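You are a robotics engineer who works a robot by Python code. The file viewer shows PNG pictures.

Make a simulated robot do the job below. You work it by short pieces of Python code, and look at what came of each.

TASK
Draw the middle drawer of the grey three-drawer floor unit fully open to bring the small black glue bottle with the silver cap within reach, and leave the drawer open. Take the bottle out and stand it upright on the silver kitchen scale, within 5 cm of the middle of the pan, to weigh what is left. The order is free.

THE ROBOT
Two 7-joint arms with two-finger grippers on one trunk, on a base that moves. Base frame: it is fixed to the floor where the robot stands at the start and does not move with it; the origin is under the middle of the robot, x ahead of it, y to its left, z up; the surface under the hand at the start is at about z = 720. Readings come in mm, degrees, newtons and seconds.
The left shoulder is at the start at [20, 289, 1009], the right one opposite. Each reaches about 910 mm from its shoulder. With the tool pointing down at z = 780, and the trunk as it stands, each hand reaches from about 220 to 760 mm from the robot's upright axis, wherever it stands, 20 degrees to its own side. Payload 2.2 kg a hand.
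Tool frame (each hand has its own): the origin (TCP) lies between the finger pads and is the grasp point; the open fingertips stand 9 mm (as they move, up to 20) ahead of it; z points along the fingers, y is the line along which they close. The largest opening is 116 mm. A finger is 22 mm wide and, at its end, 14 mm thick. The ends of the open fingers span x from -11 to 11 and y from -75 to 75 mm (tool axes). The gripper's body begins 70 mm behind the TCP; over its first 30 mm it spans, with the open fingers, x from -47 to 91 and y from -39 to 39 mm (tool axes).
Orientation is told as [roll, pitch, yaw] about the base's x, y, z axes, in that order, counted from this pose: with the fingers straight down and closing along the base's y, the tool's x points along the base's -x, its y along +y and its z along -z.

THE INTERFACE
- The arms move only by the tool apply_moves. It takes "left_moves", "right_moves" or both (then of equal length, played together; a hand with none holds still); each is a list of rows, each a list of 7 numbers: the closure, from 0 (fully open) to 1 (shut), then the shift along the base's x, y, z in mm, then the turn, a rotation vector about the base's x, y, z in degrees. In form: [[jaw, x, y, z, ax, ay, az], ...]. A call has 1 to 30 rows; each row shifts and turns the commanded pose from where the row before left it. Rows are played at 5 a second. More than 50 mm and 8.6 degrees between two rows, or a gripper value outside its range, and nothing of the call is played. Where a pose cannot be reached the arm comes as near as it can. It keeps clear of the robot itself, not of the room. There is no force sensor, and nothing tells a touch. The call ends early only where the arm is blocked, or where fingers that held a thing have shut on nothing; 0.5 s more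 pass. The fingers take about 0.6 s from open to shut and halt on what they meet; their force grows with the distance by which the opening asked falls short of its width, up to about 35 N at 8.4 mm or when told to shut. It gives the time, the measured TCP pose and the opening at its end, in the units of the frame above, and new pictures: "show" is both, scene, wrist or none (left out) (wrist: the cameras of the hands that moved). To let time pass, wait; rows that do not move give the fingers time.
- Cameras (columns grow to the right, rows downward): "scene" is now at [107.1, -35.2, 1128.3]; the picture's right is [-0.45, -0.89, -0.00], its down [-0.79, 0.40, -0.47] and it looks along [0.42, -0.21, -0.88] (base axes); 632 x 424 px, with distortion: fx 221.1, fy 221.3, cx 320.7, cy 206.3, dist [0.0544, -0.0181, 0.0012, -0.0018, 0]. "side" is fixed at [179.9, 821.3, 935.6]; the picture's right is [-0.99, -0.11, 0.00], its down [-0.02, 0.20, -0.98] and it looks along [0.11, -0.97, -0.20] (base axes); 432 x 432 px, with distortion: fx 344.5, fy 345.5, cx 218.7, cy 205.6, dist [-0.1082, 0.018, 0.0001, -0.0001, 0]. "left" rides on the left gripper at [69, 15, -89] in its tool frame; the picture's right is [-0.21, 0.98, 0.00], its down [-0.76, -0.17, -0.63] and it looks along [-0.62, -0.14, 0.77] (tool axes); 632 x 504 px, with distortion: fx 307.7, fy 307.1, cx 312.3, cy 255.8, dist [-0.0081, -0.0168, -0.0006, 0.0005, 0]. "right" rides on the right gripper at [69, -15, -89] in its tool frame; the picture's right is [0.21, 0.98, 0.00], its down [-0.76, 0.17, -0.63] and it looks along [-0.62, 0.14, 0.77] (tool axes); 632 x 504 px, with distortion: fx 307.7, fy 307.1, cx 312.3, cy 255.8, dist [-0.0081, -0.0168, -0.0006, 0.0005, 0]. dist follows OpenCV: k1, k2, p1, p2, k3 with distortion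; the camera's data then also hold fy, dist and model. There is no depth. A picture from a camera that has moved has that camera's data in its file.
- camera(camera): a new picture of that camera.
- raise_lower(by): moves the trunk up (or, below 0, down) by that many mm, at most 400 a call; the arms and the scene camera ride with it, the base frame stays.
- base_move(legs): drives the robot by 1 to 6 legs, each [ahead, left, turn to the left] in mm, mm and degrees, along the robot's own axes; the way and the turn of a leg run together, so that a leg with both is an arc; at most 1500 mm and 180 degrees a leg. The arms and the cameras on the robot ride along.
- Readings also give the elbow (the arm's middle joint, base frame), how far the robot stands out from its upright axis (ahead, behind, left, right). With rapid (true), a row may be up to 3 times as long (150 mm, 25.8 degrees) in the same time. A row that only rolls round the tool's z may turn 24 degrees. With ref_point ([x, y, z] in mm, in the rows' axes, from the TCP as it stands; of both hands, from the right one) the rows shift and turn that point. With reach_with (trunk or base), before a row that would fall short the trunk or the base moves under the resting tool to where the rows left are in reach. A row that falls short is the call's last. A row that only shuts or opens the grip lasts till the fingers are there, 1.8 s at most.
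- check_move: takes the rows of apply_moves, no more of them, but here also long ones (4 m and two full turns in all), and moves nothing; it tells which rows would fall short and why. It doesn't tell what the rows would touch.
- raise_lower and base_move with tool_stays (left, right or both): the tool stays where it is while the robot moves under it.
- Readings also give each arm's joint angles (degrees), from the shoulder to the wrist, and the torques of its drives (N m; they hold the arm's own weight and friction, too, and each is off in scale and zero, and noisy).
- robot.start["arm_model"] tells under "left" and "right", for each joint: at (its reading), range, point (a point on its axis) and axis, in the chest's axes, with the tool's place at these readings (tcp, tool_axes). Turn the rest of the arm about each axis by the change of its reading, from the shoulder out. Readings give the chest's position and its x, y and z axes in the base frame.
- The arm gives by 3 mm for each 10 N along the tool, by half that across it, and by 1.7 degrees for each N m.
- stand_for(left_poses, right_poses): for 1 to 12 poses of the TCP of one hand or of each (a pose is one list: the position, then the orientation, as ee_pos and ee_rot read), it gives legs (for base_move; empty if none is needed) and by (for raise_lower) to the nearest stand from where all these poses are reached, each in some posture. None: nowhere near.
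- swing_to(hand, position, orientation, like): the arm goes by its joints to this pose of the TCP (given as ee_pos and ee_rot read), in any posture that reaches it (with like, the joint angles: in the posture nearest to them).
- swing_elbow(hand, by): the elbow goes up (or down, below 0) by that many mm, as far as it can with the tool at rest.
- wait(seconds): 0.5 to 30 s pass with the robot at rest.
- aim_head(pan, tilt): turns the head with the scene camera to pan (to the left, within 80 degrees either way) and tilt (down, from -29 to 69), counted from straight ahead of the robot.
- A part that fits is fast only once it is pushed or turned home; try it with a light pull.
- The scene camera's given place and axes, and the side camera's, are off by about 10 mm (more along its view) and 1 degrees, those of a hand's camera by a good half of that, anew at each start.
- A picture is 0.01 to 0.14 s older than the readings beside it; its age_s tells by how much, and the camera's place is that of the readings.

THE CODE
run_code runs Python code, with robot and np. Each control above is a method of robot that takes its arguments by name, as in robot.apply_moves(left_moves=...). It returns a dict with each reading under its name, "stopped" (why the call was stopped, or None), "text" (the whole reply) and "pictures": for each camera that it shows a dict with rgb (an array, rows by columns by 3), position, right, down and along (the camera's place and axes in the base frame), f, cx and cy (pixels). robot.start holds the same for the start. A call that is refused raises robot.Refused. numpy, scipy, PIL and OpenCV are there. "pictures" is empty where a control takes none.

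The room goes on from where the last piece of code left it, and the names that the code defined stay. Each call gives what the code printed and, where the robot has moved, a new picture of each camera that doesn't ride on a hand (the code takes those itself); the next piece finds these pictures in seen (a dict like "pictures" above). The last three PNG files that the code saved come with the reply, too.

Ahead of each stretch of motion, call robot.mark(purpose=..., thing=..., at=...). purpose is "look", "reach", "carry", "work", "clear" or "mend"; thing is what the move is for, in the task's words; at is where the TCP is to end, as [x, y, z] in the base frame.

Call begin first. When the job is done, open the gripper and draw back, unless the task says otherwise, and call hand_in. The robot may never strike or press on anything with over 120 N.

Request:
begin()

```text
The code runs in /workdir/runs/start0.
time_s: 0.0
left_ee_pos: [538.9, 84.5, 956.5]
left_ee_rot: [0.1, 0.1, 0.1]
left_grip_width: 114.6
left_joint angles: [144.4, -7.5, 23.9, 80.4, -8.9, -64.1, 27.6]
left_joint torques: [20.31, 5.56, 1.84, -8.19, 0.16, -0.14, -0.15]
left_elbow: [248.8, 229.9, 1286.0]
right_ee_pos: [530.6, -385.8, 910.5]
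right_ee_rot: [-0.1, 0.0, 0.0]
right_grip_width: 114.6
right_joint angles: [128.9, 49.1, 51.6, 93.3, 113.8, 82.2, -145.9]
right_joint torques: [20.03, -7.79, 7.84, -4.36, -0.02, -0.42, 0.13]
right_elbow: [230.7, -547.7, 1157.7]
trunk travel left (down, up): [-153.0, 337.0]
robot x, y, heading: [0.4, -0.2, -0.2]
stands out: [594.0, 297.0, 350.0, 634.0]
chest position: [5.0, -3.4, 1008.2]
chest axes: [[1.0, 0.0, -0.0043], [0.0, 1.0, 0.0026], [0.0043, -0.0026, 1.0]]
head pan, tilt: [-26.8, 61.9]
at 0 s; pictures: scene, side
```

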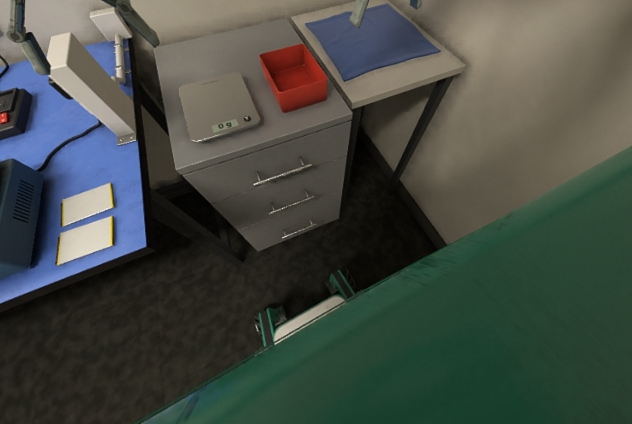

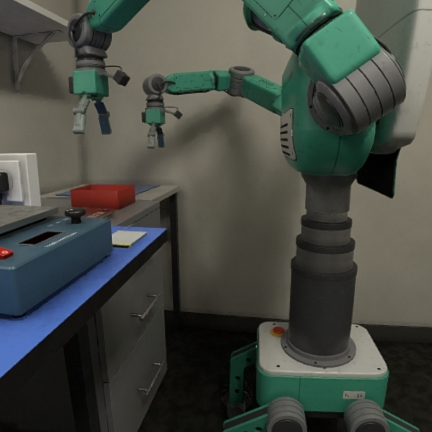

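```python
import numpy as np, cv2
from PIL import Image
print(robot.start.keys())
print(robot.start['arm_model'])
for k,v in robot.start['pictures'].items():
    print(k,{a:b for a,b in v.items() if a!='rgb'})
def save(p,name,sc=2,crop=None):
    im=p['rgb'] if isinstance(p,dict) else p
    im=np.asarray(im).astype(np.uint8)
    if crop: im=im[crop[1]:crop[3],crop[0]:crop[2]]
    im=cv2.resize(im,None,fx=sc,fy=sc,interpolation=cv2.INTER_CUBIC)
    Image.fromarray(im).save(name)
S0=robot.start['pictures']['scene']; D0=robot.start['pictures']['side']
save(S0,'a.png',3,(100,0,500,350))
r=robot.camera(camera='left'); L0=r['pictures']['left']; save(L0,'b.png',2)
r=robot.camera(camera='right'); R0=r['pictures']['right']; save(R0,'c.png',2)
print({a:b for a,b in R0.items() if a!='rgb'})
```

```text
dict_keys(['stopped', 'text', 'time_s', 'left_ee_pos', 'left_ee_rot', 'left_grip_width', 'left_joint angles', 'left_joint torques', 'left_elbow', 'right_ee_pos', 'right_ee_rot', 'right_grip_width', 'right_joint angles', 'right_joint torques', 'right_elbow', 'trunk travel left (down, up)', 'robot x, y, heading', 'stands out', 'chest position', 'chest axes', 'head pan, tilt', 'pictures', 'arm_model'])
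{'left': {'at': [144.39, -7.48, 23.87, 80.43, -8.88, -64.1, 27.59], 'range': [[-66.0, 170.0], [-23.0, 147.0], [-147.0, 147.0], [2.0, 144.0], [-164.0, 164.0], [-115.0, 115.0], [-172.0, 172.0]], 'point': [[15.7, 218.2, 0.6], [15.7, 291.2, 0.4], [78.3, 277.2, 88.7], [246.9, 231.9, 276.9], [347.0, 185.1, 258.7], [529.9, 89.5, 160.8], [530.4, 89.3, 105.8]], 'axis': [[0.0, -1.0, 0.0026], [-0.8155, 0.0015, 0.5788], [-0.5739, 0.1282, -0.8089], [0.3989, 0.9063, -0.1394], [-0.8007, 0.4183, 0.4288], [-0.4631, -0.8863, -0.0001], [-0.0079, 0.0041, 1.0]], 'slides': [False, False, False, False, False, False, False], 'tcp': [531.6, 88.7, -46.9], 'tool_axes': [[-1.0, -0.0001, -0.0079], [-0.0001, 1.0, -0.0041], [0.0079, -0.0041, -1.0]]}, 'right': {'at': [128.88, 49.14, 51.61, 93.27, 113.8, 82.15, -145.89], 'range': [[-66.0, 170.0], [-23.0, 147.0], [-147.0, 147.0], [2.0, 144.0], [-164.0, 164.0], [-115.0, 115.0], [-172.0, 172.0]], 'point': [[15.7, -213.0, 1.7], [15.7, -286.0, 1.8], [71.1, -368.5, 47.1], [227.0, -544.9, 149.4], [332.7, -507.9, 147.9], [520.4, -381.1, 117.6], [520.8, -381.4, 62.6]], 'axis': [[0.0, -1.0, 0.0026], [0.631, -0.002, -0.7758], [0.5075, -0.7553, 0.4147], [-0.1302, 0.4086, 0.9034], [0.8214, 0.5548, -0.1325], [-0.5606, 0.828, -0.0085], [0.0082, -0.0048, -1.0]], 'slides': [False, False, False, False, False, False, False], 'tcp': [522.1, -382.1, -90.0], 'tool_axes': [[-1.0, 0.0002, -0.0082], [0.0002, 1.0, -0.0048], [0.0082, -0.0048, -1.0]]}}
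scene {'position': array([ 107.1,  -35.2, 1128.3]), 'right': array([-4.502e-01, -8.929e-01, -4.000e-04]), 'down': array([-0.7894,  0.3982, -0.4671]), 'along': array([ 0.4172, -0.21  , -0.8842]), 'f': 221.1, 'cx': 320.7, 'cy': 206.3, 'fy': 221.3, 'dist': array([ 0.0544, -0.0181,  0.0012, -0.0018,  0.    ]), 'model': 'radial', 'age_s': 0.036}
right {'position': array([ 461.1, -402.1, 1000.1]), 'right': array([-0.2151,  0.9766,  0.    ]), 'down': array([0.7562, 0.1665, 0.6328]), 'along': array([ 0.618 ,  0.1361, -0.7743]), 'f': 307.7, 'cx': 312.3, 'cy': 255.8, 'fy': 307.1, 'dist': array([-0.0081, -0.0168, -0.0006,  0.0005,  0.    ]), 'model': 'radial', 'age_s': 0.025}
left {'position': array([ 469.2,  100.8, 1046.2]), 'right': array([0.2149, 0.9766, 0.0017]), 'down': array([ 0.7562, -0.1675,  0.6325]), 'along': array([ 0.618 , -0.1347, -0.7745]), 'f': 307.7, 'cx': 312.3, 'cy': 255.8, 'fy': 307.1, 'dist': array([-0.0081, -0.0168, -0.0006,  0.0005,  0.    ]), 'model': 'radial', 'age_s': 0.034}
side {'position': array([179.9, 821.3, 935.6]), 'right': array([-0.9936, -0.1128,  0.    ]), 'down': array([-0.0223,  0.1966, -0.9802]), 'along': array([ 0.1106, -0.974 , -0.1978]), 'f': 344.5, 'cx': 218.7, 'cy': 205.6, 'fy': 345.5, 'dist': array([-1.082e-01,  1.800e-02,  1.000e-04, -1.000e-04,  0.000e+00]), 'model': 'radial', 'age_s': 0.033}
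{'position': array([ 461.1, -402.1, 1000.1]), 'right': array([-0.2151,  0.9766,  0.    ]), 'down': array([0.7562, 0.1665, 0.6328]), 'along': array([ 0.618 ,  0.1361, -0.7743]), 'f': 307.7, 'cx': 312.3, 'cy': 255.8, 'fy': 307.1, 'dist': array([-0.0081, -0.0168, -0.0006,  0.0005,  0.    ]), 'model': 'radial', 'age_s': 0.025}
at 0 s; pictures: a.png, b.png, c.png
```

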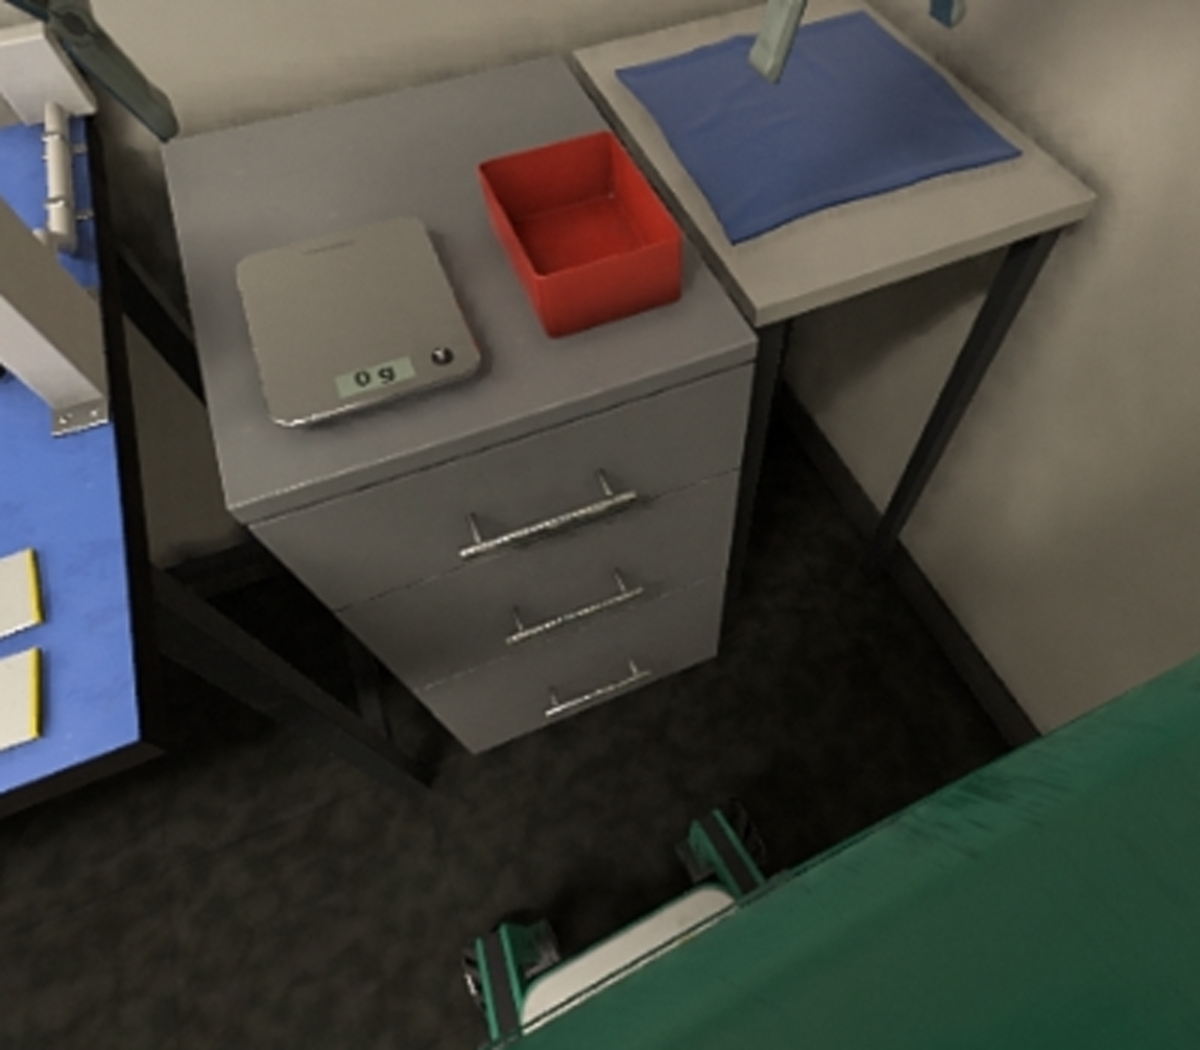

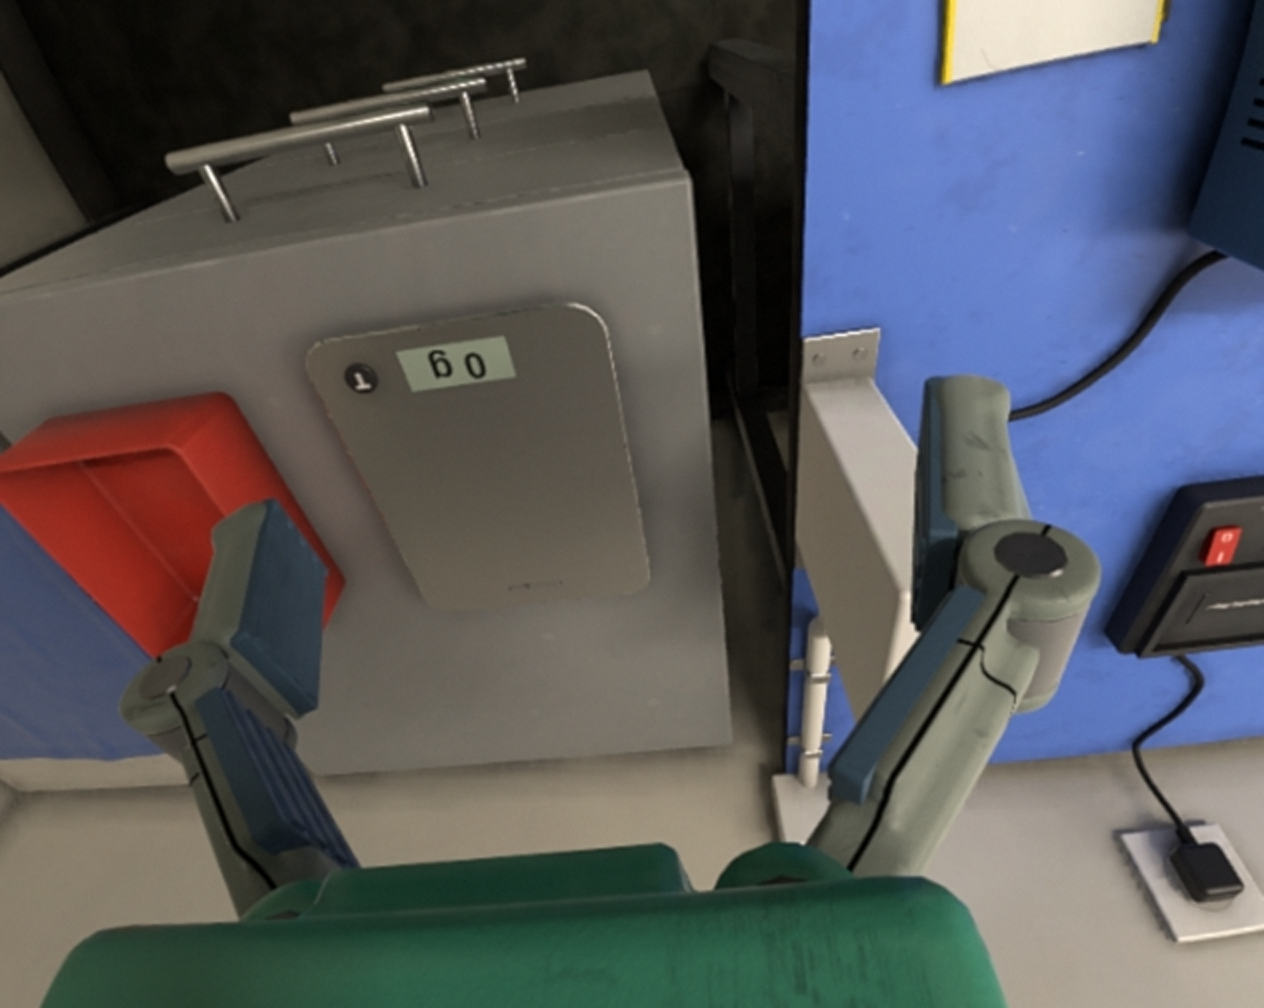

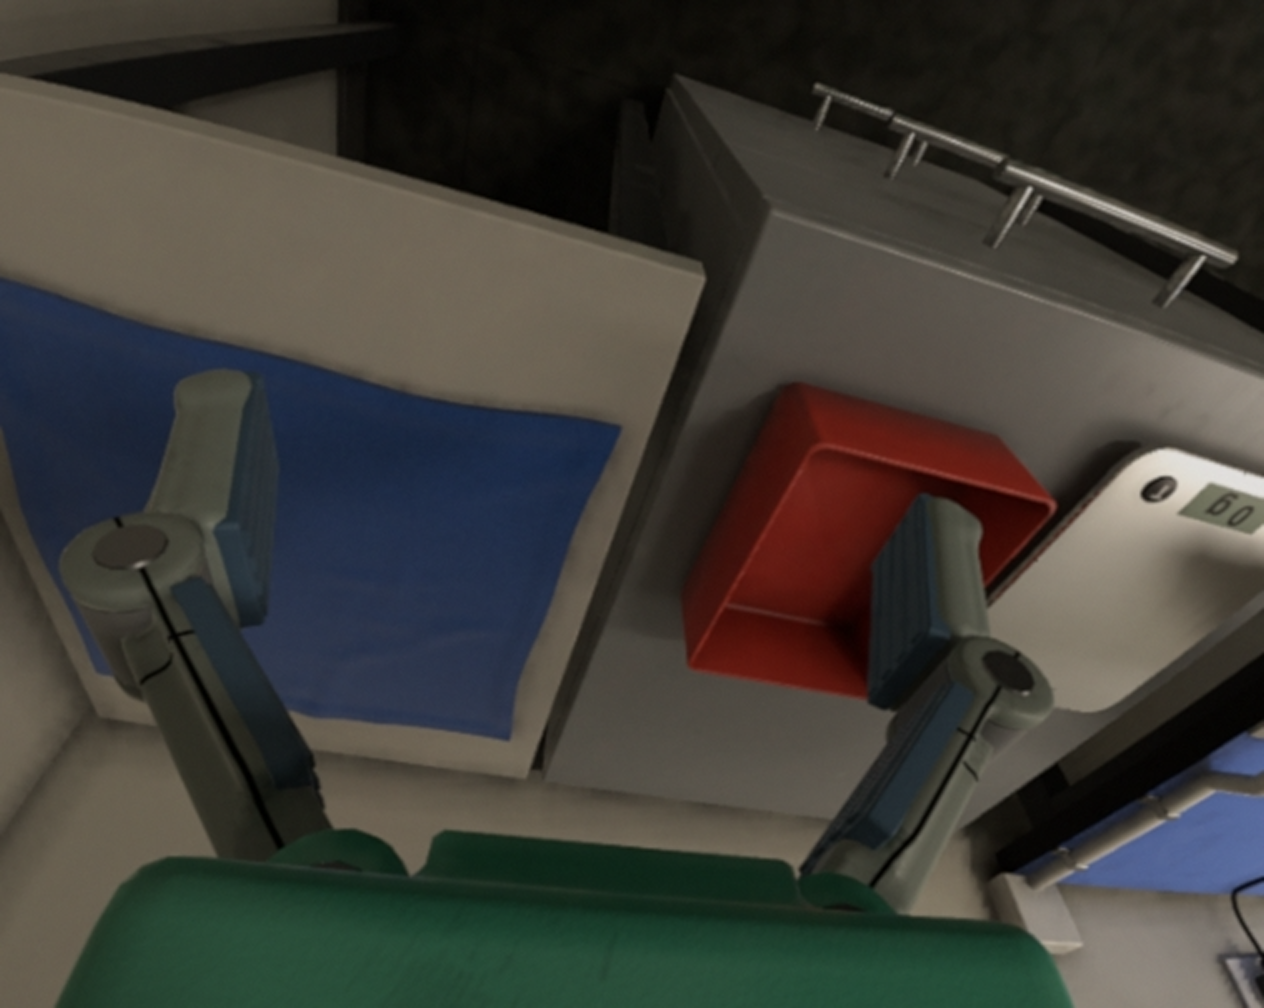

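```python
def K(p): return np.array([[p['f'],0,p['cx']],[0,p.get('fy',p['f']),p['cy']],[0,0,1.]])
def ray(p,u,v):
    x=cv2.undistortPointsIter(np.array([[[u,v]]],float),K(p),np.array(p['dist'],float),None,None,(3,100,1e-9))[0,0]
    d=x[0]*np.array(p['right'])+x[1]*np.array(p['down'])+np.array(p['along'])
    return np.array(p['position'],float),d/np.linalg.norm(d)
def proj(p,X):
    X=np.atleast_2d(np.array(X,float))-p['position']
    C=np.stack([X@p['right'],X@p['down'],X@p['along']],1)
    return cv2.projectPoints(C,np.zeros(3),np.zeros(3),K(p),np.array(p['dist'],float))[0][:,0]
def tri(*obs):
    A=np.zeros((3,3));b=np.zeros(3);rs=[]
    for p,u,v in obs:
        o,d=ray(p,u,v);M=np.eye(3)-np.outer(d,d);A+=M;b+=M@o;rs.append((o,M))
    X=np.linalg.solve(A,b)
    return X.round(1),[round(float(np.linalg.norm(M@(X-o))),1) for o,M in rs]
def onz(p,u,v,z):
    o,d=ray(p,u,v);return (o+d*(z-o[2])/d[2]).round(1)
def s3(u,v): return (S0,100+(u+.5)/3-.5,(v+.5)/3-.5)
def l2(u,v): return (L0,(u+.5)/2-.5,(v+.5)/2-.5)
def r2(u,v): return (R0,(u+.5)/2-.5,(v+.5)/2-.5)
print('top handle left end',tri(s3(461,553),l2(429,113),r2(1234,260)))
print('top handle right end',tri(s3(635,495),l2(168,163),r2(1005,171)))
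print('mid handle left end',tri(s3(508,640),l2(485,84)))
print('mid handle right end',tri(s3(643,590),l2(291,119),r2(893,123)))
print('low handle left end',tri(s3(546,713),l2(526,63)))
print('low handle right end',tri(s3(650,672),l2(384,88),r2(815,89)))
print('mid post R base',tri(s3(618,572),l2(335,163),r2(890,176)))
print('mid post L base',tri(s3(516,612),l2(476,137)))
print('top FL',tri(s3(229,510),l2(690,178)))
print('top FR',tri(s3(757,339),r2(772,207)))
print('top BL',tri(s3(163,143),l2(732,744)))
print('top BR',tri(s3(562,56),r2(545,780)))
print('bottom FL',tri(s3(476,753),l2(648,71)))
print('bottom FR',tri(s3(717,655),r2(676,75)))
print('T button',tri(s3(442,355),l2(361,378),r2(1159,489)))
print('red FR top',tri(s3(681,233),r2(819,447)))
print('red FL top',tri(s3(538,277),r2(1055,506),l2(178,447)))
save(D0,'a.png',3)
save(S0,'b.png',2)
```

```text
top handle left end (array([488.2, -20.8, 625.1]), [2.3, 1.5, 1.3])
top handle right end (array([ 477.1, -188. ,  625.9]), [3.3, 2.7, 3.8])
mid handle left end (array([489.2, -23.9, 436. ]), [4.0, 4.0])
mid handle right end (array([ 476.3, -188.7,  446. ]), [5.2, 4.4, 4.1])
low handle left end (array([489.4, -25.3, 180.8]), [7.9, 7.9])
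low handle right end (array([ 475.3, -189.6,  195.7]), [8.7, 7.3, 3.6])
mid post R base (array([ 513.7, -172.1,  442.2]), [6.6, 5.2, 2.3])
mid post L base (array([524.2, -45.9, 428.7]), [3.5, 3.5])
top FL (array([537.7, 118.4, 710.6]), [0.4, 0.4])
top FR (array([ 508.9, -329.8,  725. ]), [0.2, 0.2])
top BL (array([1045. ,   82.8,  720.4]), [1.4, 1.4])
top BR (array([ 998.4, -356.8,  732.3]), [5.1, 5.1])
bottom FL (array([537.4, 109. ,  31.3]), [11.2, 11.2])
bottom FR (array([ 500.5, -332.5,   83.8]), [5.1, 5.1])
T button (array([592.6, -75.7, 737.9]), [2.1, 2.0, 0.7])
red FR top (array([ 582.1, -292.6,  786.1]), [1.5, 1.5])
red FL top (array([ 592.1, -167.5,  778.1]), [2.9, 0.6, 2.7])
at 0 s; pictures: a.png, b.png
```

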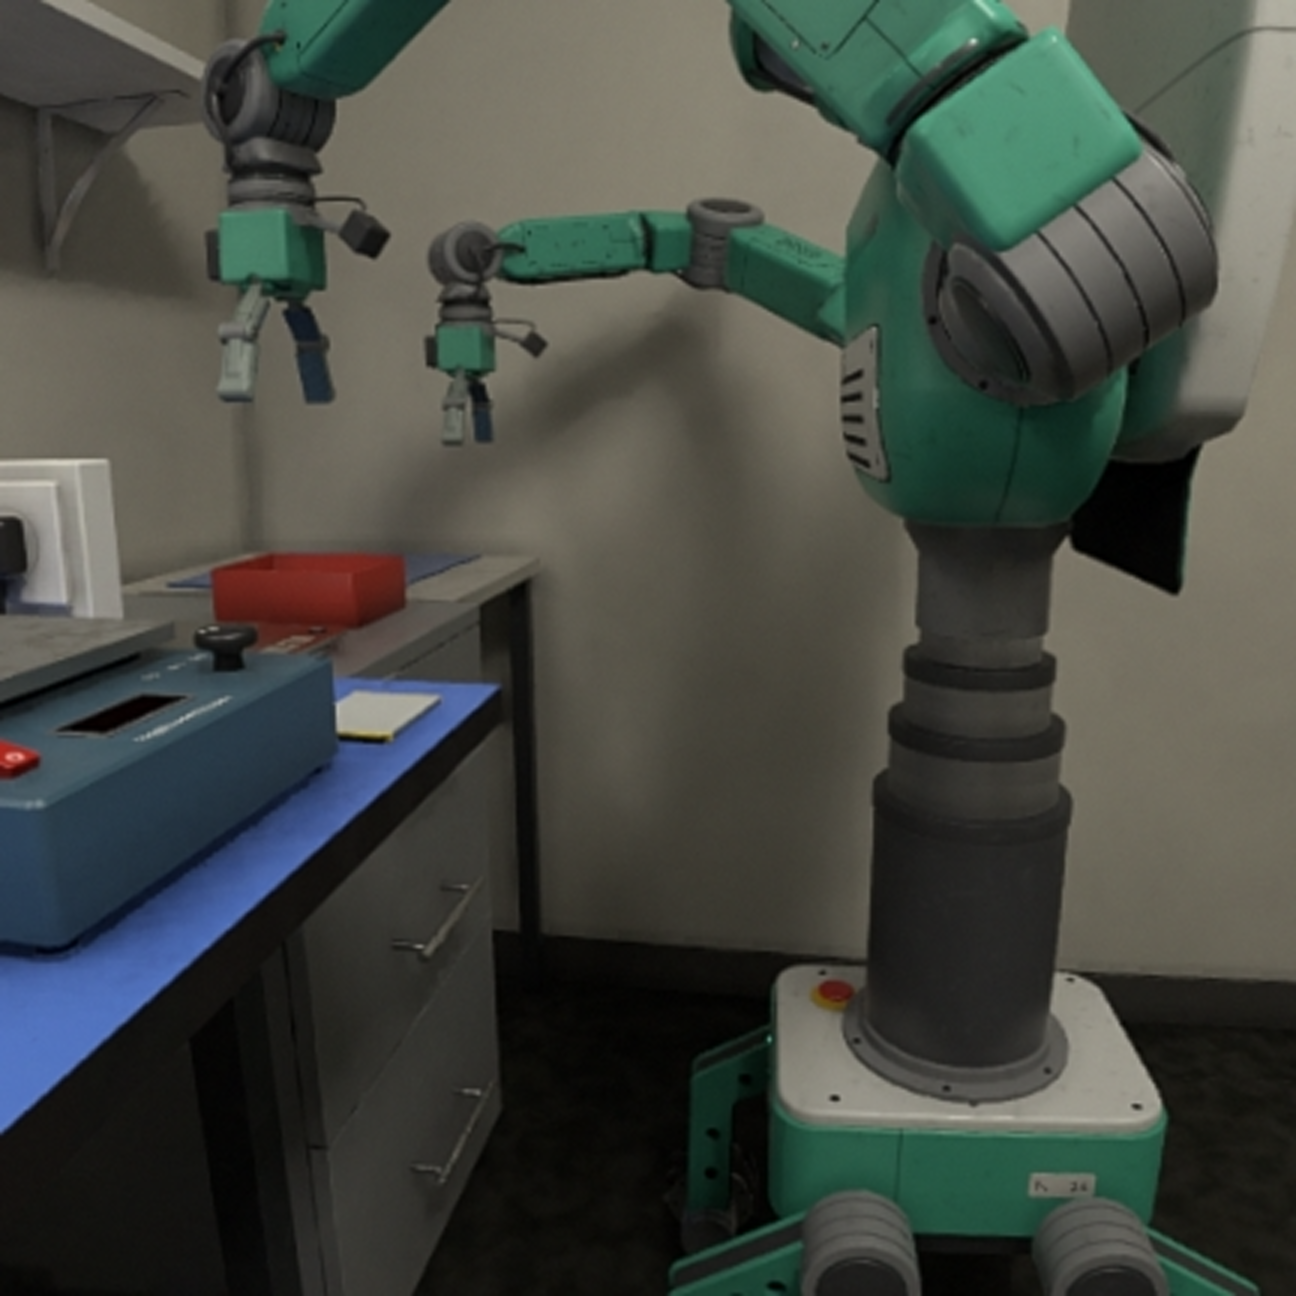

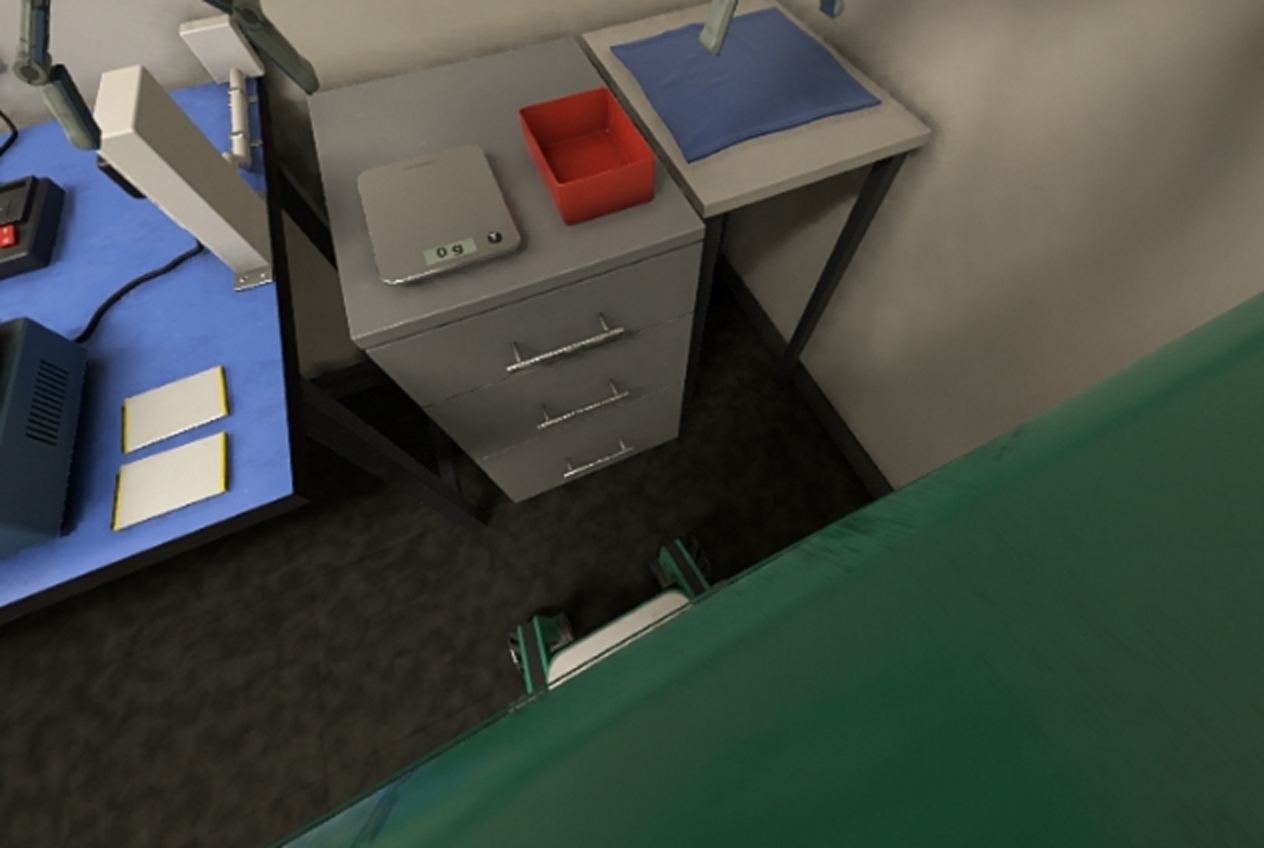

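```python
def gam(p,g=0.6): return (255*(np.asarray(p['rgb'])/255.)**g).astype(np.uint8)
save(gam(D0),'a.png',6,(60,170,260,420))
save(gam(L0),'b.png',4,(60,0,370,130))
save(gam(S0),'c.png',6,(170,90,380,270))
```

```text
at 0 s; pictures: a.png, b.png, c.png
```

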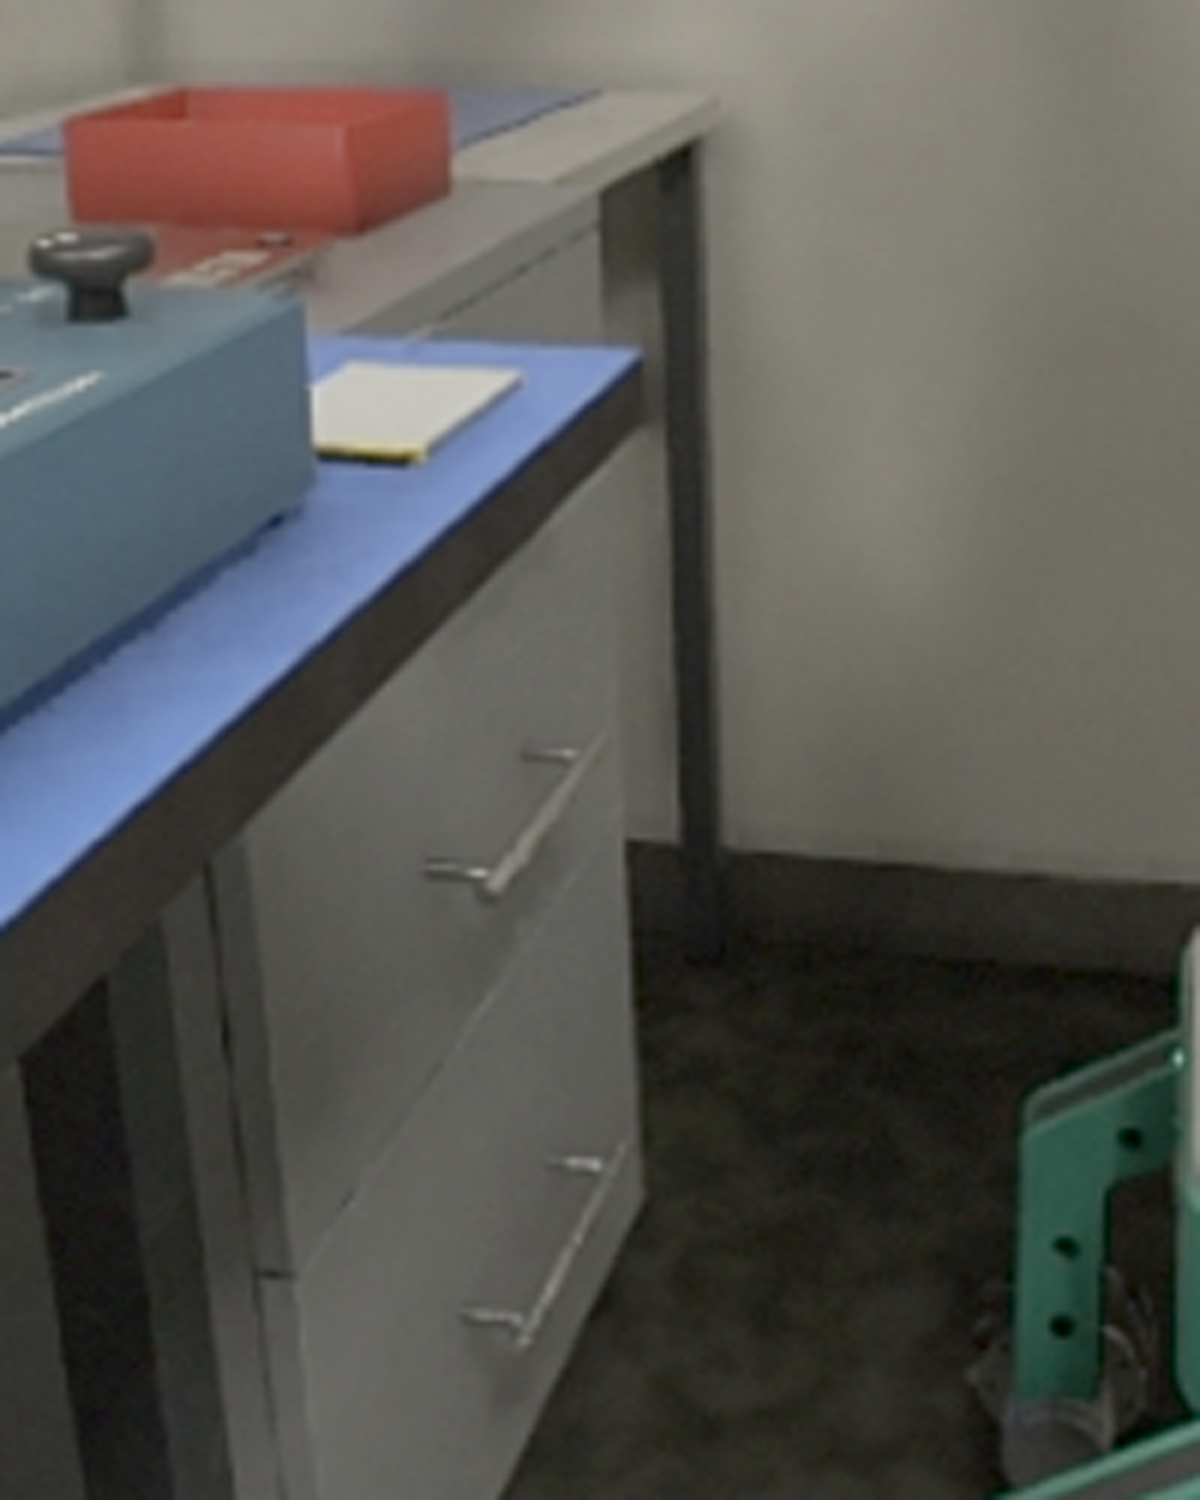

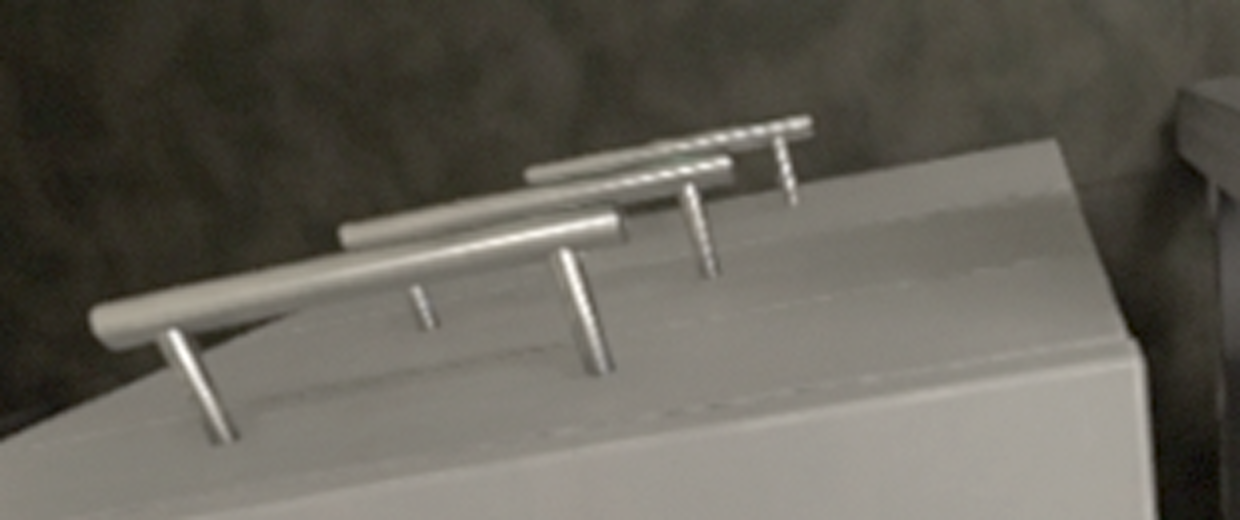

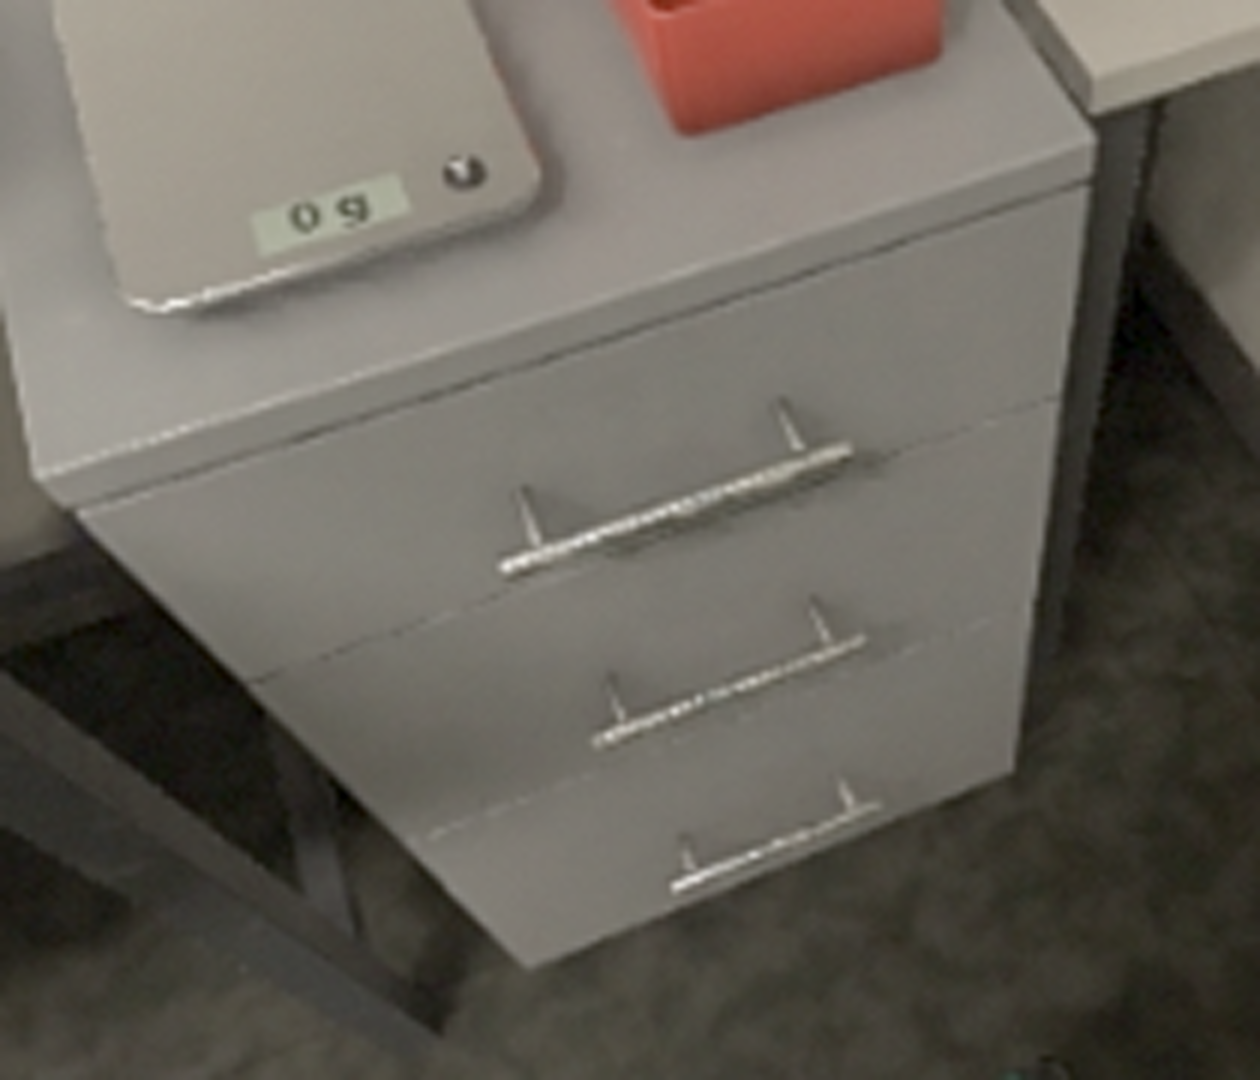

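```python
from scipy.optimize import least_squares
from scipy.spatial.transform import Rotation as Rot
def cr(name,x0,y0,s): return lambda u,v:(name,x0+(u+.5)/s-.5,y0+(v+.5)/s-.5)
S3=cr('S',100,0,3);S6=cr('S',170,90,6);L2=cr('L',0,0,2);L4=cr('L',60,0,4);R2=cr('R',0,0,2);D6=cr('D',60,170,6);S2=cr('S',0,0,2);D3=cr('D',0,0,3)
cams={'S':S0,'L':L0,'R':R0,'D':D0}
def corr(p,c):
    M=np.stack([p['right'],p['down'],p['along']],1)
    M2=M@Rot.from_rotvec(np.radians(c[3:])).as_matrix()
    q=dict(p);q['position']=np.array(p['position'])+M@c[:3];q['right'],q['down'],q['along']=M2.T
    return q
# unit frame: a (into unit), b (left), z
P0=dict(x0=522,y0=-106,th=-4,W=225,H=720,Dp=500,hs=38,hl=84,hp=64,z1=625,z2=440,z3=190,zb=50,g1=560,g2=320)
names=list(P0)
def model(P):
    g=type('o',(),P)
    return [((-g.hs,g.hl,g.z1),[S6(500,569),L4(624,226),R2(1234,260)]),
    ((-g.hs,-g.hl,g.z1),[S6(851,449),L4(95,328),R2(1005,171)]),
    ((-g.hs,g.hl,g.z2),[S6(593,742),L4(731,168),D6(492,886)]),
    ((-g.hs,-g.hl,g.z2),[S6(865,639),L4(340,239),R2(893,123),D6(600,738)]),
    ((-g.hs,g.hl,g.z3),[S6(672,887),L4(812,125),D6(522,1340)]),
    ((-g.hs,-g.hl,g.z3),[S6(880,804),L4(526,177),R2(815,89),D6(624,1146)]),
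    ((0,g.hp,g.z1),[S6(524,488),L4(600,372),R2(1163,303)]),
    ((0,-g.hp,g.z1),[S6(782,401),L4(226,440),R2(991,243)]),
    ((0,g.hp,g.z2),[S6(612,679),L4(710,275),D6(425,868)]),
    ((0,-g.hp,g.z2),[S6(815,600),L4(430,327),R2(890,176),D6(525,754)]),
    ((0,g.hp,g.z3),[L4(794,205),D6(463,1316)]),
    ((0,-g.hp,g.z3),[R2(817,129),D6(549,1162)]),
    ((0,g.W,g.H),[S6(35,474),L4(1138,358)]),
    ((0,-g.W,g.H),[S6(1093,138),R2(772,207),D6(598,192)]),
    ((g.Dp,g.W,g.H),[S3(163,143),L2(732,744)]),
    ((g.Dp,-g.W,g.H),[S3(562,56),R2(545,780)]),
    ((0,g.W-2,g.zb),[S6(530,969),L4(1056,140)]),
    ((0,-g.W+2,g.zb),[S6(1013,770),R2(676,75),D6(645,1200)]),
    ((0,g.W-2,g.g1),[S6(250,684)]),((0,-g.W+2,g.g1),[S6(1059,396)]),
    ((0,g.W-2,g.g2),[S6(410,845),D6(296,1276)]),((0,-g.W+2,g.g2),[S6(1032,610)]),
    ]
free={'T':[S6(464,171),L2(361,378),R2(1159,489),D6(274,239)],
 'redFR':[S3(681,233),R2(819,447),D6(447,92)],
 'redFL':[S3(538,277),R2(1055,506),L2(178,447),D6(345,124)],
 'redBR':[S3(610,131),R2(690,665),D6(185,88)],
 'blueC':[S2(294,493),D6(640,350)],
 'sideFL':[S6(1093,81),R2(703,277)],
 'clothFL':[S3(733,243),R2(621,427)],
 'clothBL':[S3(616,71),R2(511,739)],
 'lcd1':[S6(251,214),L2(515,376)],'lcd2':[S6(261,256),L2(506,336)],'lcd3':[S6(411,211),L2(396,350),R2(1204,483)],'lcd4':[S6(398,172),L2(411,391),R2(1179,514)]}
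F0=np.array([tri(*[(cams[n],u,v) for n,u,v in o])[0] for o in free.values()])
def U2B(P,q):
    t=np.radians(P['th']);c,s=np.cos(t),np.sin(t)
    return np.array([P['x0']+c*q[0]-s*q[1],P['y0']+s*q[0]+c*q[1],q[2]])
def unpack(x):
    P=dict(zip(names,x[:len(names)]));C=x[len(names):len(names)+24].reshape(4,6);F=x[len(names)+24:].reshape(-1,3)
    return P,dict(zip('SLRD',C)),F
def res(x):
    P,C,F=unpack(x);cc={n:corr(cams[n],C[n]) for n in C};r=[]
    for q,obs in model(P):
        for n,u,v in obs: r+=list((proj(cc[n],U2B(P,q))[0]-[u,v])/0.6)
    for X,obs in zip(F,free.values()):
        for n,u,v in obs: r+=list((proj(cc[n],X)[0]-[u,v])/0.6)
    for n in C:
        k=1 if n in 'SD' else .55
        r+=list(C[n]/(k*np.array([6,6,9,.6,.6,.6])))
    return np.array(r)
sol=least_squares(res,np.r_[list(P0.values()),np.zeros(24),F0.ravel()],loss='soft_l1')
P,C,F=unpack(sol.x)
print({k:round(v,1) for k,v in P.items()});print({k:v.round(2) for k,v in C.items()});print(dict(zip(free,F.round(1))));print(np.sqrt(np.mean(sol.fun**2)),np.abs(sol.fun).max())
cc={n:corr(cams[n],C[n]) for n in C}
Sx=cc['S'];Lx=cc['L'];Dx=cc['D'];Rx=cc['R']
def oz(o,z): return onz(cc[o[0]],o[1],o[2],z)
def tr(*obs): return tri(*[(cc[n],u,v) for n,u,v in obs])
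print('wall floor',oz(S2(870,492),0),oz(S2(790,385),0), 'side table FR',tr(S2(930,130),D6(716,97)))
print('wheel',oz(S2(690,535),100),oz(S2(545,612),100))
zs=F[8:,2].mean()
print('scale edges',zs,[oz(L2(*q),zs) for q in [(440,319),(628,455),(540,602),(365,480),(310,345),(598,310),(648,588),(428,605)]])
print('socket post',tr(S2(133,131),L2(905,593)),tr(S2(133,131),D3(107,460)))
```

```text
{'x0': np.float64(523.7), 'y0': np.float64(-104.8), 'th': np.float64(-3.5), 'W': np.float64(223.5), 'H': np.float64(719.6), 'Dp': np.float64(516.4), 'hs': np.float64(37.0), 'hl': np.float64(84.3), 'hp': np.float64(64.2), 'z1': np.float64(624.3), 'z2': np.float64(441.1), 'z3': np.float64(186.9), 'zb': np.float64(45.6), 'g1': np.float64(550.9), 'g2': np.float64(330.4)}
{'S': array([ 4.13, -5.76,  4.51, -0.61, -0.96,  0.42]), 'L': array([ 0.41,  0.25,  0.01, -0.36,  0.34, -0.47]), 'R': array([ 1.02,  0.18, -3.96, -0.36, -0.44,  0.11]), 'D': array([ 0.21,  8.57, -0.78,  0.54,  0.39,  0.41])}
{'T': array([595.5, -74.1, 737.8]), 'redFR': array([ 585.7, -290. ,  780.4]), 'redFL': array([ 595. , -165.2,  777.6]), 'redBR': array([ 748.9, -301.1,  778.7]), 'blueC': array([353.3, 176.4, 755.7]), 'sideFL': array([ 546.5, -347.4,  715. ]), 'clothFL': array([ 629.2, -368.7,  722.5]), 'clothBL': array([ 951.1, -397.1,  724.8]), 'lcd1': array([611.6,   9.9, 738. ]), 'lcd2': array([588.9,  12.3, 736.8]), 'lcd3': array([586.5, -49.4, 735.5]), 'lcd4': array([608. , -49.8, 738.4])}
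0.860789852946121 2.846737312382762
wall floor [ 167.7 -703.9    0. ] [ 523.7 -711.6    0. ] side table FR (array([ 525.1, -711.6,  720.1]), [0.7, 0.7])
wheel [ 264.4 -220.2  100. ] [265.6 129.8 100. ]
scale edges 737.1578025366937 [array([572.8, -18.2, 737.2]), array([676.3,  60. , 737.2]), array([791.9, -30.6, 737.2]), array([ 660.8, -105. ,  737.2]), array([571.7, -91.9, 737.2]), array([585.2,  63. , 737.2]), array([793.5,  50.6, 737.2]), array([ 777.9, -113.5,  737.2])]
socket post (array([637.1, 162.1, 905.6]), [0.3, 0.3]) (array([635.7, 161.9, 906. ]), [0.1, 0.1])
at 0 s; pictures: none, as the robot has not moved
```

```python
def ony(o,y):
    p,d=ray(cc[o[0]],o[1],o[2]);return (p+d*(y-p[1])/d[1]).round(1)
print('col base',ony(D3(955,1040),0),'col edges',ony(D3(872,900),0),ony(D3(1062,900),0))
print('far leg knee',tr(D3(697,1060),S3(708,817)))
print('plate FR',tr(D3(785,972),S3(718,888)),'plate FL',tr(D3(790,1108),S3(527,1000)))
print('near leg knee',tr(D3(676,1268),S3(497,932)))
print('hotplate corner',tr(D3(330,657),S2(0,548)), oz(D3(335,765),756), oz(D3(55,950),756), oz(S2(62,535),756))
print('table edge',oz(D3(0,1130),756),oz(S2(0,605),756),'leg',oz(S2(485,522),0))
AM=robot.start['arm_model']
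def fk(q,hand='right'):
    m=AM[hand];Rm=np.eye(3);t=np.zeros(3);pts=[]
    for i in range(7):
        a=np.array(m['axis'][i]);a=a/np.linalg.norm(a);p=np.array(m['point'][i])
        pts.append(Rm@p+t)
        Ri=Rot.from_rotvec(a*np.radians(q[i]-m['at'][i])).as_matrix()
        t=Rm@(p-Ri@p)+t;Rm=Rm@Ri
    return Rm@np.array(m['tcp'])+t,Rm@np.array(m['tool_axes']).T,np.array(pts)
RD=np.diag([-1.,1,-1])
def Rz(a): return Rot.from_euler('z',a,degrees=True).as_matrix()
def Ry(a): return Rot.from_euler('y',a,degrees=True).as_matrix()
def Rtool(rpy): return Rot.from_euler('xyz',rpy,degrees=True).as_matrix()@RD
def rpy(Rm): return Rot.from_matrix(Rm@RD).as_euler('xyz',degrees=True)
def ori(head,tilt,roll): return Rz(head)@Ry(-tilt)@Rz(roll)@RD
lim=np.array(AM['right']['range'])
def ik(p,Rm,q0,stand,zc=1008):
    Rb=Rz(stand[2]);o=np.array([stand[0],stand[1],zc])+Rb@np.array([5,-3,0])
    pl=Rb.T@(p-o);Rl=Rb.T@Rm
    def f(q):
        a,b,_=fk(q);return np.r_[a-pl,300*Rot.from_matrix(b@Rl.T).as_rotvec(),0.05*(q-q0)]
    s=least_squares(f,np.clip(q0,lim[:,0]+3.1,lim[:,1]-3.1),bounds=(lim[:,0]+3,lim[:,1]-3))
    return s.x,np.linalg.norm(s.fun[:6]),fk(s.x)[2]@Rb.T+o
def simpath(stand,wps,q0):
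    q=np.array(q0,float);Rb=Rz(stand[2]);a,b,_=fk(q);p=Rb@(a+[5,-3,0])+[stand[0],stand[1],1008];Rm=Rb@b
    for p1,R1 in wps:
        rv=Rot.from_matrix(R1@Rm.T).as_rotvec();em=0
        for s in np.linspace(0,1,7)[1:]:
            q,e,pts=ik(p+(np.array(p1)-p)*s,Rot.from_rotvec(rv*s).as_matrix()@Rm,q,stand);em=max(em,e)
        p=np.array(p1,float);Rm=R1
        print('  ',p1,q.round(0),round(em,1),'elbow',pts[3].round(0))
q0=robot.start['right_joint angles']
for stand in [(-130,230,20),(-120,200,10)]:
  for roll in (90,-90):
    print(stand,roll)
    Rh=ori(-3.5,62,roll)
    simpath(stand,[((400,-98,490),Rh),((487,-103,441),Rh),((280,-90,441),Rh),((60,-77,441),Rh),((30,-77,650),ori(-3.5,40,roll*.6)),((420,-100,620),ori(-3.5,25,0)),((440,-100,420),ori(-3.5,25,0)),((420,-60,860),ori(-3.5,25,0)),((688,-23,800),ori(-3.5,25,0))],q0)
```

```text
col base [  5.1   0.  394. ] col edges [ 84.3   0.  526.6] [-75.9   0.  530.9]
far leg knee (array([ 242.2, -153.3,  257.3]), [1.0, 1.0])
plate FR (array([ 154.2, -111.7,  391.4]), [0.8, 0.8]) plate FL (array([152. ,  97.9, 389.5]), [0.2, 0.2])
near leg knee (array([240.5, 131.1, 253.1]), [0.3, 0.3])
hotplate corner (array([386.9, 345.6, 805.5]), [10.6, 10.6]) [396.7 345.  756. ] [414.7 541.6 756. ] [402.1 347.  756. ]
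table edge [367.8 628.6 756. ] [363.2 388.2 756. ] leg [544.4 208.9   0. ]
(-130, 230, 20) 90
   (400, -98, 490) [  71.   46.   23.  103.  -18.   83. -109.] 0.0 elbow [ 299. -191.  898.]
   (487, -103, 441) [  66.   40.   27.   82.  -15.   68. -104.] 0.0 elbow [ 302. -159.  869.]
   (280, -90, 441) [  53.   39.   26.  103.  -20.   99. -105.] 0.0 elbow [ 268. -168.  816.]
   (60, -77, 441) [   8.   44.   61.  103.  -51.  112. -126.] 0.0 elbow [  90. -245.  729.]
   (30, -77, 650) [ -12.   64.   73.  141.  -66.  107. -111.] 59.1 elbow [  50. -346.  830.]
   (420, -100, 620) [  19.   80.  131.  120.   40.   61. -105.] 80.0 elbow [ 154. -351.  936.]
   (440, -100, 420) [  15.   58.  124.   88.   25.   45. -108.] 0.0 elbow [ 158. -286.  807.]
   (420, -60, 860) [  46.   81.  144.  131.   69.   93. -112.] 0.0 elbow [ 177. -346.  978.]
   (688, -23, 800) [  65.   45.  132.   69.   50.   85. -144.] 0.0 elbow [ 311. -176.  915.]
(-130, 230, 20) -90
   (400, -98, 490) [ 51.  60.  55. 103. -29.  75.  53.] 0.1 elbow [ 231. -270.  871.]
   (487, -103, 441) [ 51.  52.  57.  82. -27.  62.  58.] 0.0 elbow [ 251. -226.  843.]
   (280, -90, 441) [ 38.  53.  53. 103. -35.  91.  58.] 0.0 elbow [ 207. -248.  809.]
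   (60, -77, 441) [  8.  44.  61. 103. -50. 112.  54.] 0.0 elbow [  90. -245.  729.]
   (30, -77, 650) [ -5.  62.  64. 141. -65. 111.  -1.] 59.1 elbow [  68. -336.  819.]
   (420, -100, 620) [  26.   81.  123.  120.   40.   60. -104.] 77.6 elbow [ 159. -351.  943.]
   (440, -100, 420) [  20.   59.  117.   88.   25.   44. -104.] 0.0 elbow [ 170. -286.  818.]
   (420, -60, 860) [  50.   82.  140.  131.   69.   92. -112.] 0.0 elbow [ 176. -347.  983.]
   (688, -23, 800) [  66.   46.  130.   69.   51.   84. -143.] 0.0 elbow [ 312. -179.  921.]
(-120, 200, 10) 90
   (400, -98, 490) [  73.   33.   26.  100.  -13.   80. -114.] 0.0 elbow [ 270. -217.  895.]
   (487, -103, 441) [  68.   28.   29.   76.  -12.   63. -110.] 0.0 elbow [ 268. -183.  861.]
   (280, -90, 441) [  59.   30.   26.  101.  -17.   95. -111.] 0.0 elbow [ 238. -202.  819.]
   (60, -77, 441) [  22.   37.   48.  105.  -45.  112. -129.] 0.0 elbow [  82. -262.  721.]
   (30, -77, 650) [   3.   56.   67.  141.  -59.  107. -122.] 73.2 elbow [   1. -364.  784.]
   (420, -100, 620) [  31.   60.  128.  114.   38.   74. -117.] 84.5 elbow [ 124. -357.  845.]
   (440, -100, 420) [  25.   44.  121.   82.   25.   51. -120.] 0.0 elbow [ 122. -288.  763.]
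   (420, -60, 860) [  56.   55.  138.  124.   60.  106. -116.] 0.0 elbow [ 197. -329.  906.]
   (688, -23, 800) [  73.   26.  127.   54.   46.   82. -148.] 0.0 elbow [ 299. -157.  929.]
(-120, 200, 10) -90
   (400, -98, 490) [ 46.  52.  70. 100. -29.  69.  38.] 0.1 elbow [ 167. -315.  831.]
   (487, -103, 441) [ 47.  42.  72.  76. -28.  55.  43.] 0.0 elbow [ 191. -265.  806.]
   (280, -90, 441) [ 34.  48.  67. 101. -38.  81.  43.] 0.0 elbow [ 130. -306.  785.]
   (60, -77, 441) [ 14.  42.  59. 105. -52. 106.  45.] 0.0 elbow [  46. -290.  726.]
   (30, -77, 650) [ 10.  54.  60. 141. -57. 111. -11.] 73.1 elbow [  24. -352.  777.]
   (420, -100, 620) [  48.   64.  106.  114.   41.   68. -109.] 84.8 elbow [ 149. -365.  893.]
   (440, -100, 420) [  37.   47.  101.   82.   28.   47. -107.] 0.0 elbow [ 160. -295.  800.]
   (420, -60, 860) [  71.   61.  119.  124.   65.   97. -111.] 0.0 elbow [ 193. -350.  962.]
   (688, -23, 800) [  78.   28.  113.   54.   57.   77. -144.] 0.0 elbow [ 301. -169.  955.]
at 0 s; pictures: none, as the robot has not moved
```

```python
robot.mark(purpose="reach",thing="middle drawer handle",at=[487,-103,441])
r=robot.base_move(legs=[[-131,265,18]])
print(r['text'])
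```

```text
time_s: 2.6
left_ee_pos: [319.2, 485.9, 955.9]
left_ee_rot: [0.1, 0.2, 18.1]
left_grip_width: 114.6
left_joint angles: [144.4, -7.5, 23.9, 80.4, -8.9, -64.2, 27.6]
left_joint torques: [20.65, 5.85, 1.39, -7.72, 0.23, -0.09, -0.1]
left_elbow: [-0.4, 535.3, 1284.1]
right_ee_pos: [454.4, 34.9, 910.9]
right_ee_rot: [0.2, 0.1, 18.1]
right_grip_width: 114.6
right_joint angles: [128.9, 49.1, 51.6, 93.2, 113.9, 82.2, -145.9]
right_joint torques: [20.26, -8.29, 7.91, -4.28, -0.02, -0.41, 0.13]
right_elbow: [220.1, -208.2, 1155.3]
trunk travel left (down, up): [-153.0, 337.0]
robot x, y, heading: [-169.3, 237.3, 18.2]
stands out: [594.0, 305.0, 351.0, 634.0]
chest position: [-163.2, 236.8, 1008.0]
chest axes: [[0.9505, 0.3106, -0.0043], [-0.3106, 0.9506, 0.0023], [0.0048, -0.0008, 1.0]]
head pan, tilt: [-26.8, 61.9]
at 3 s; pictures: scene, side
```

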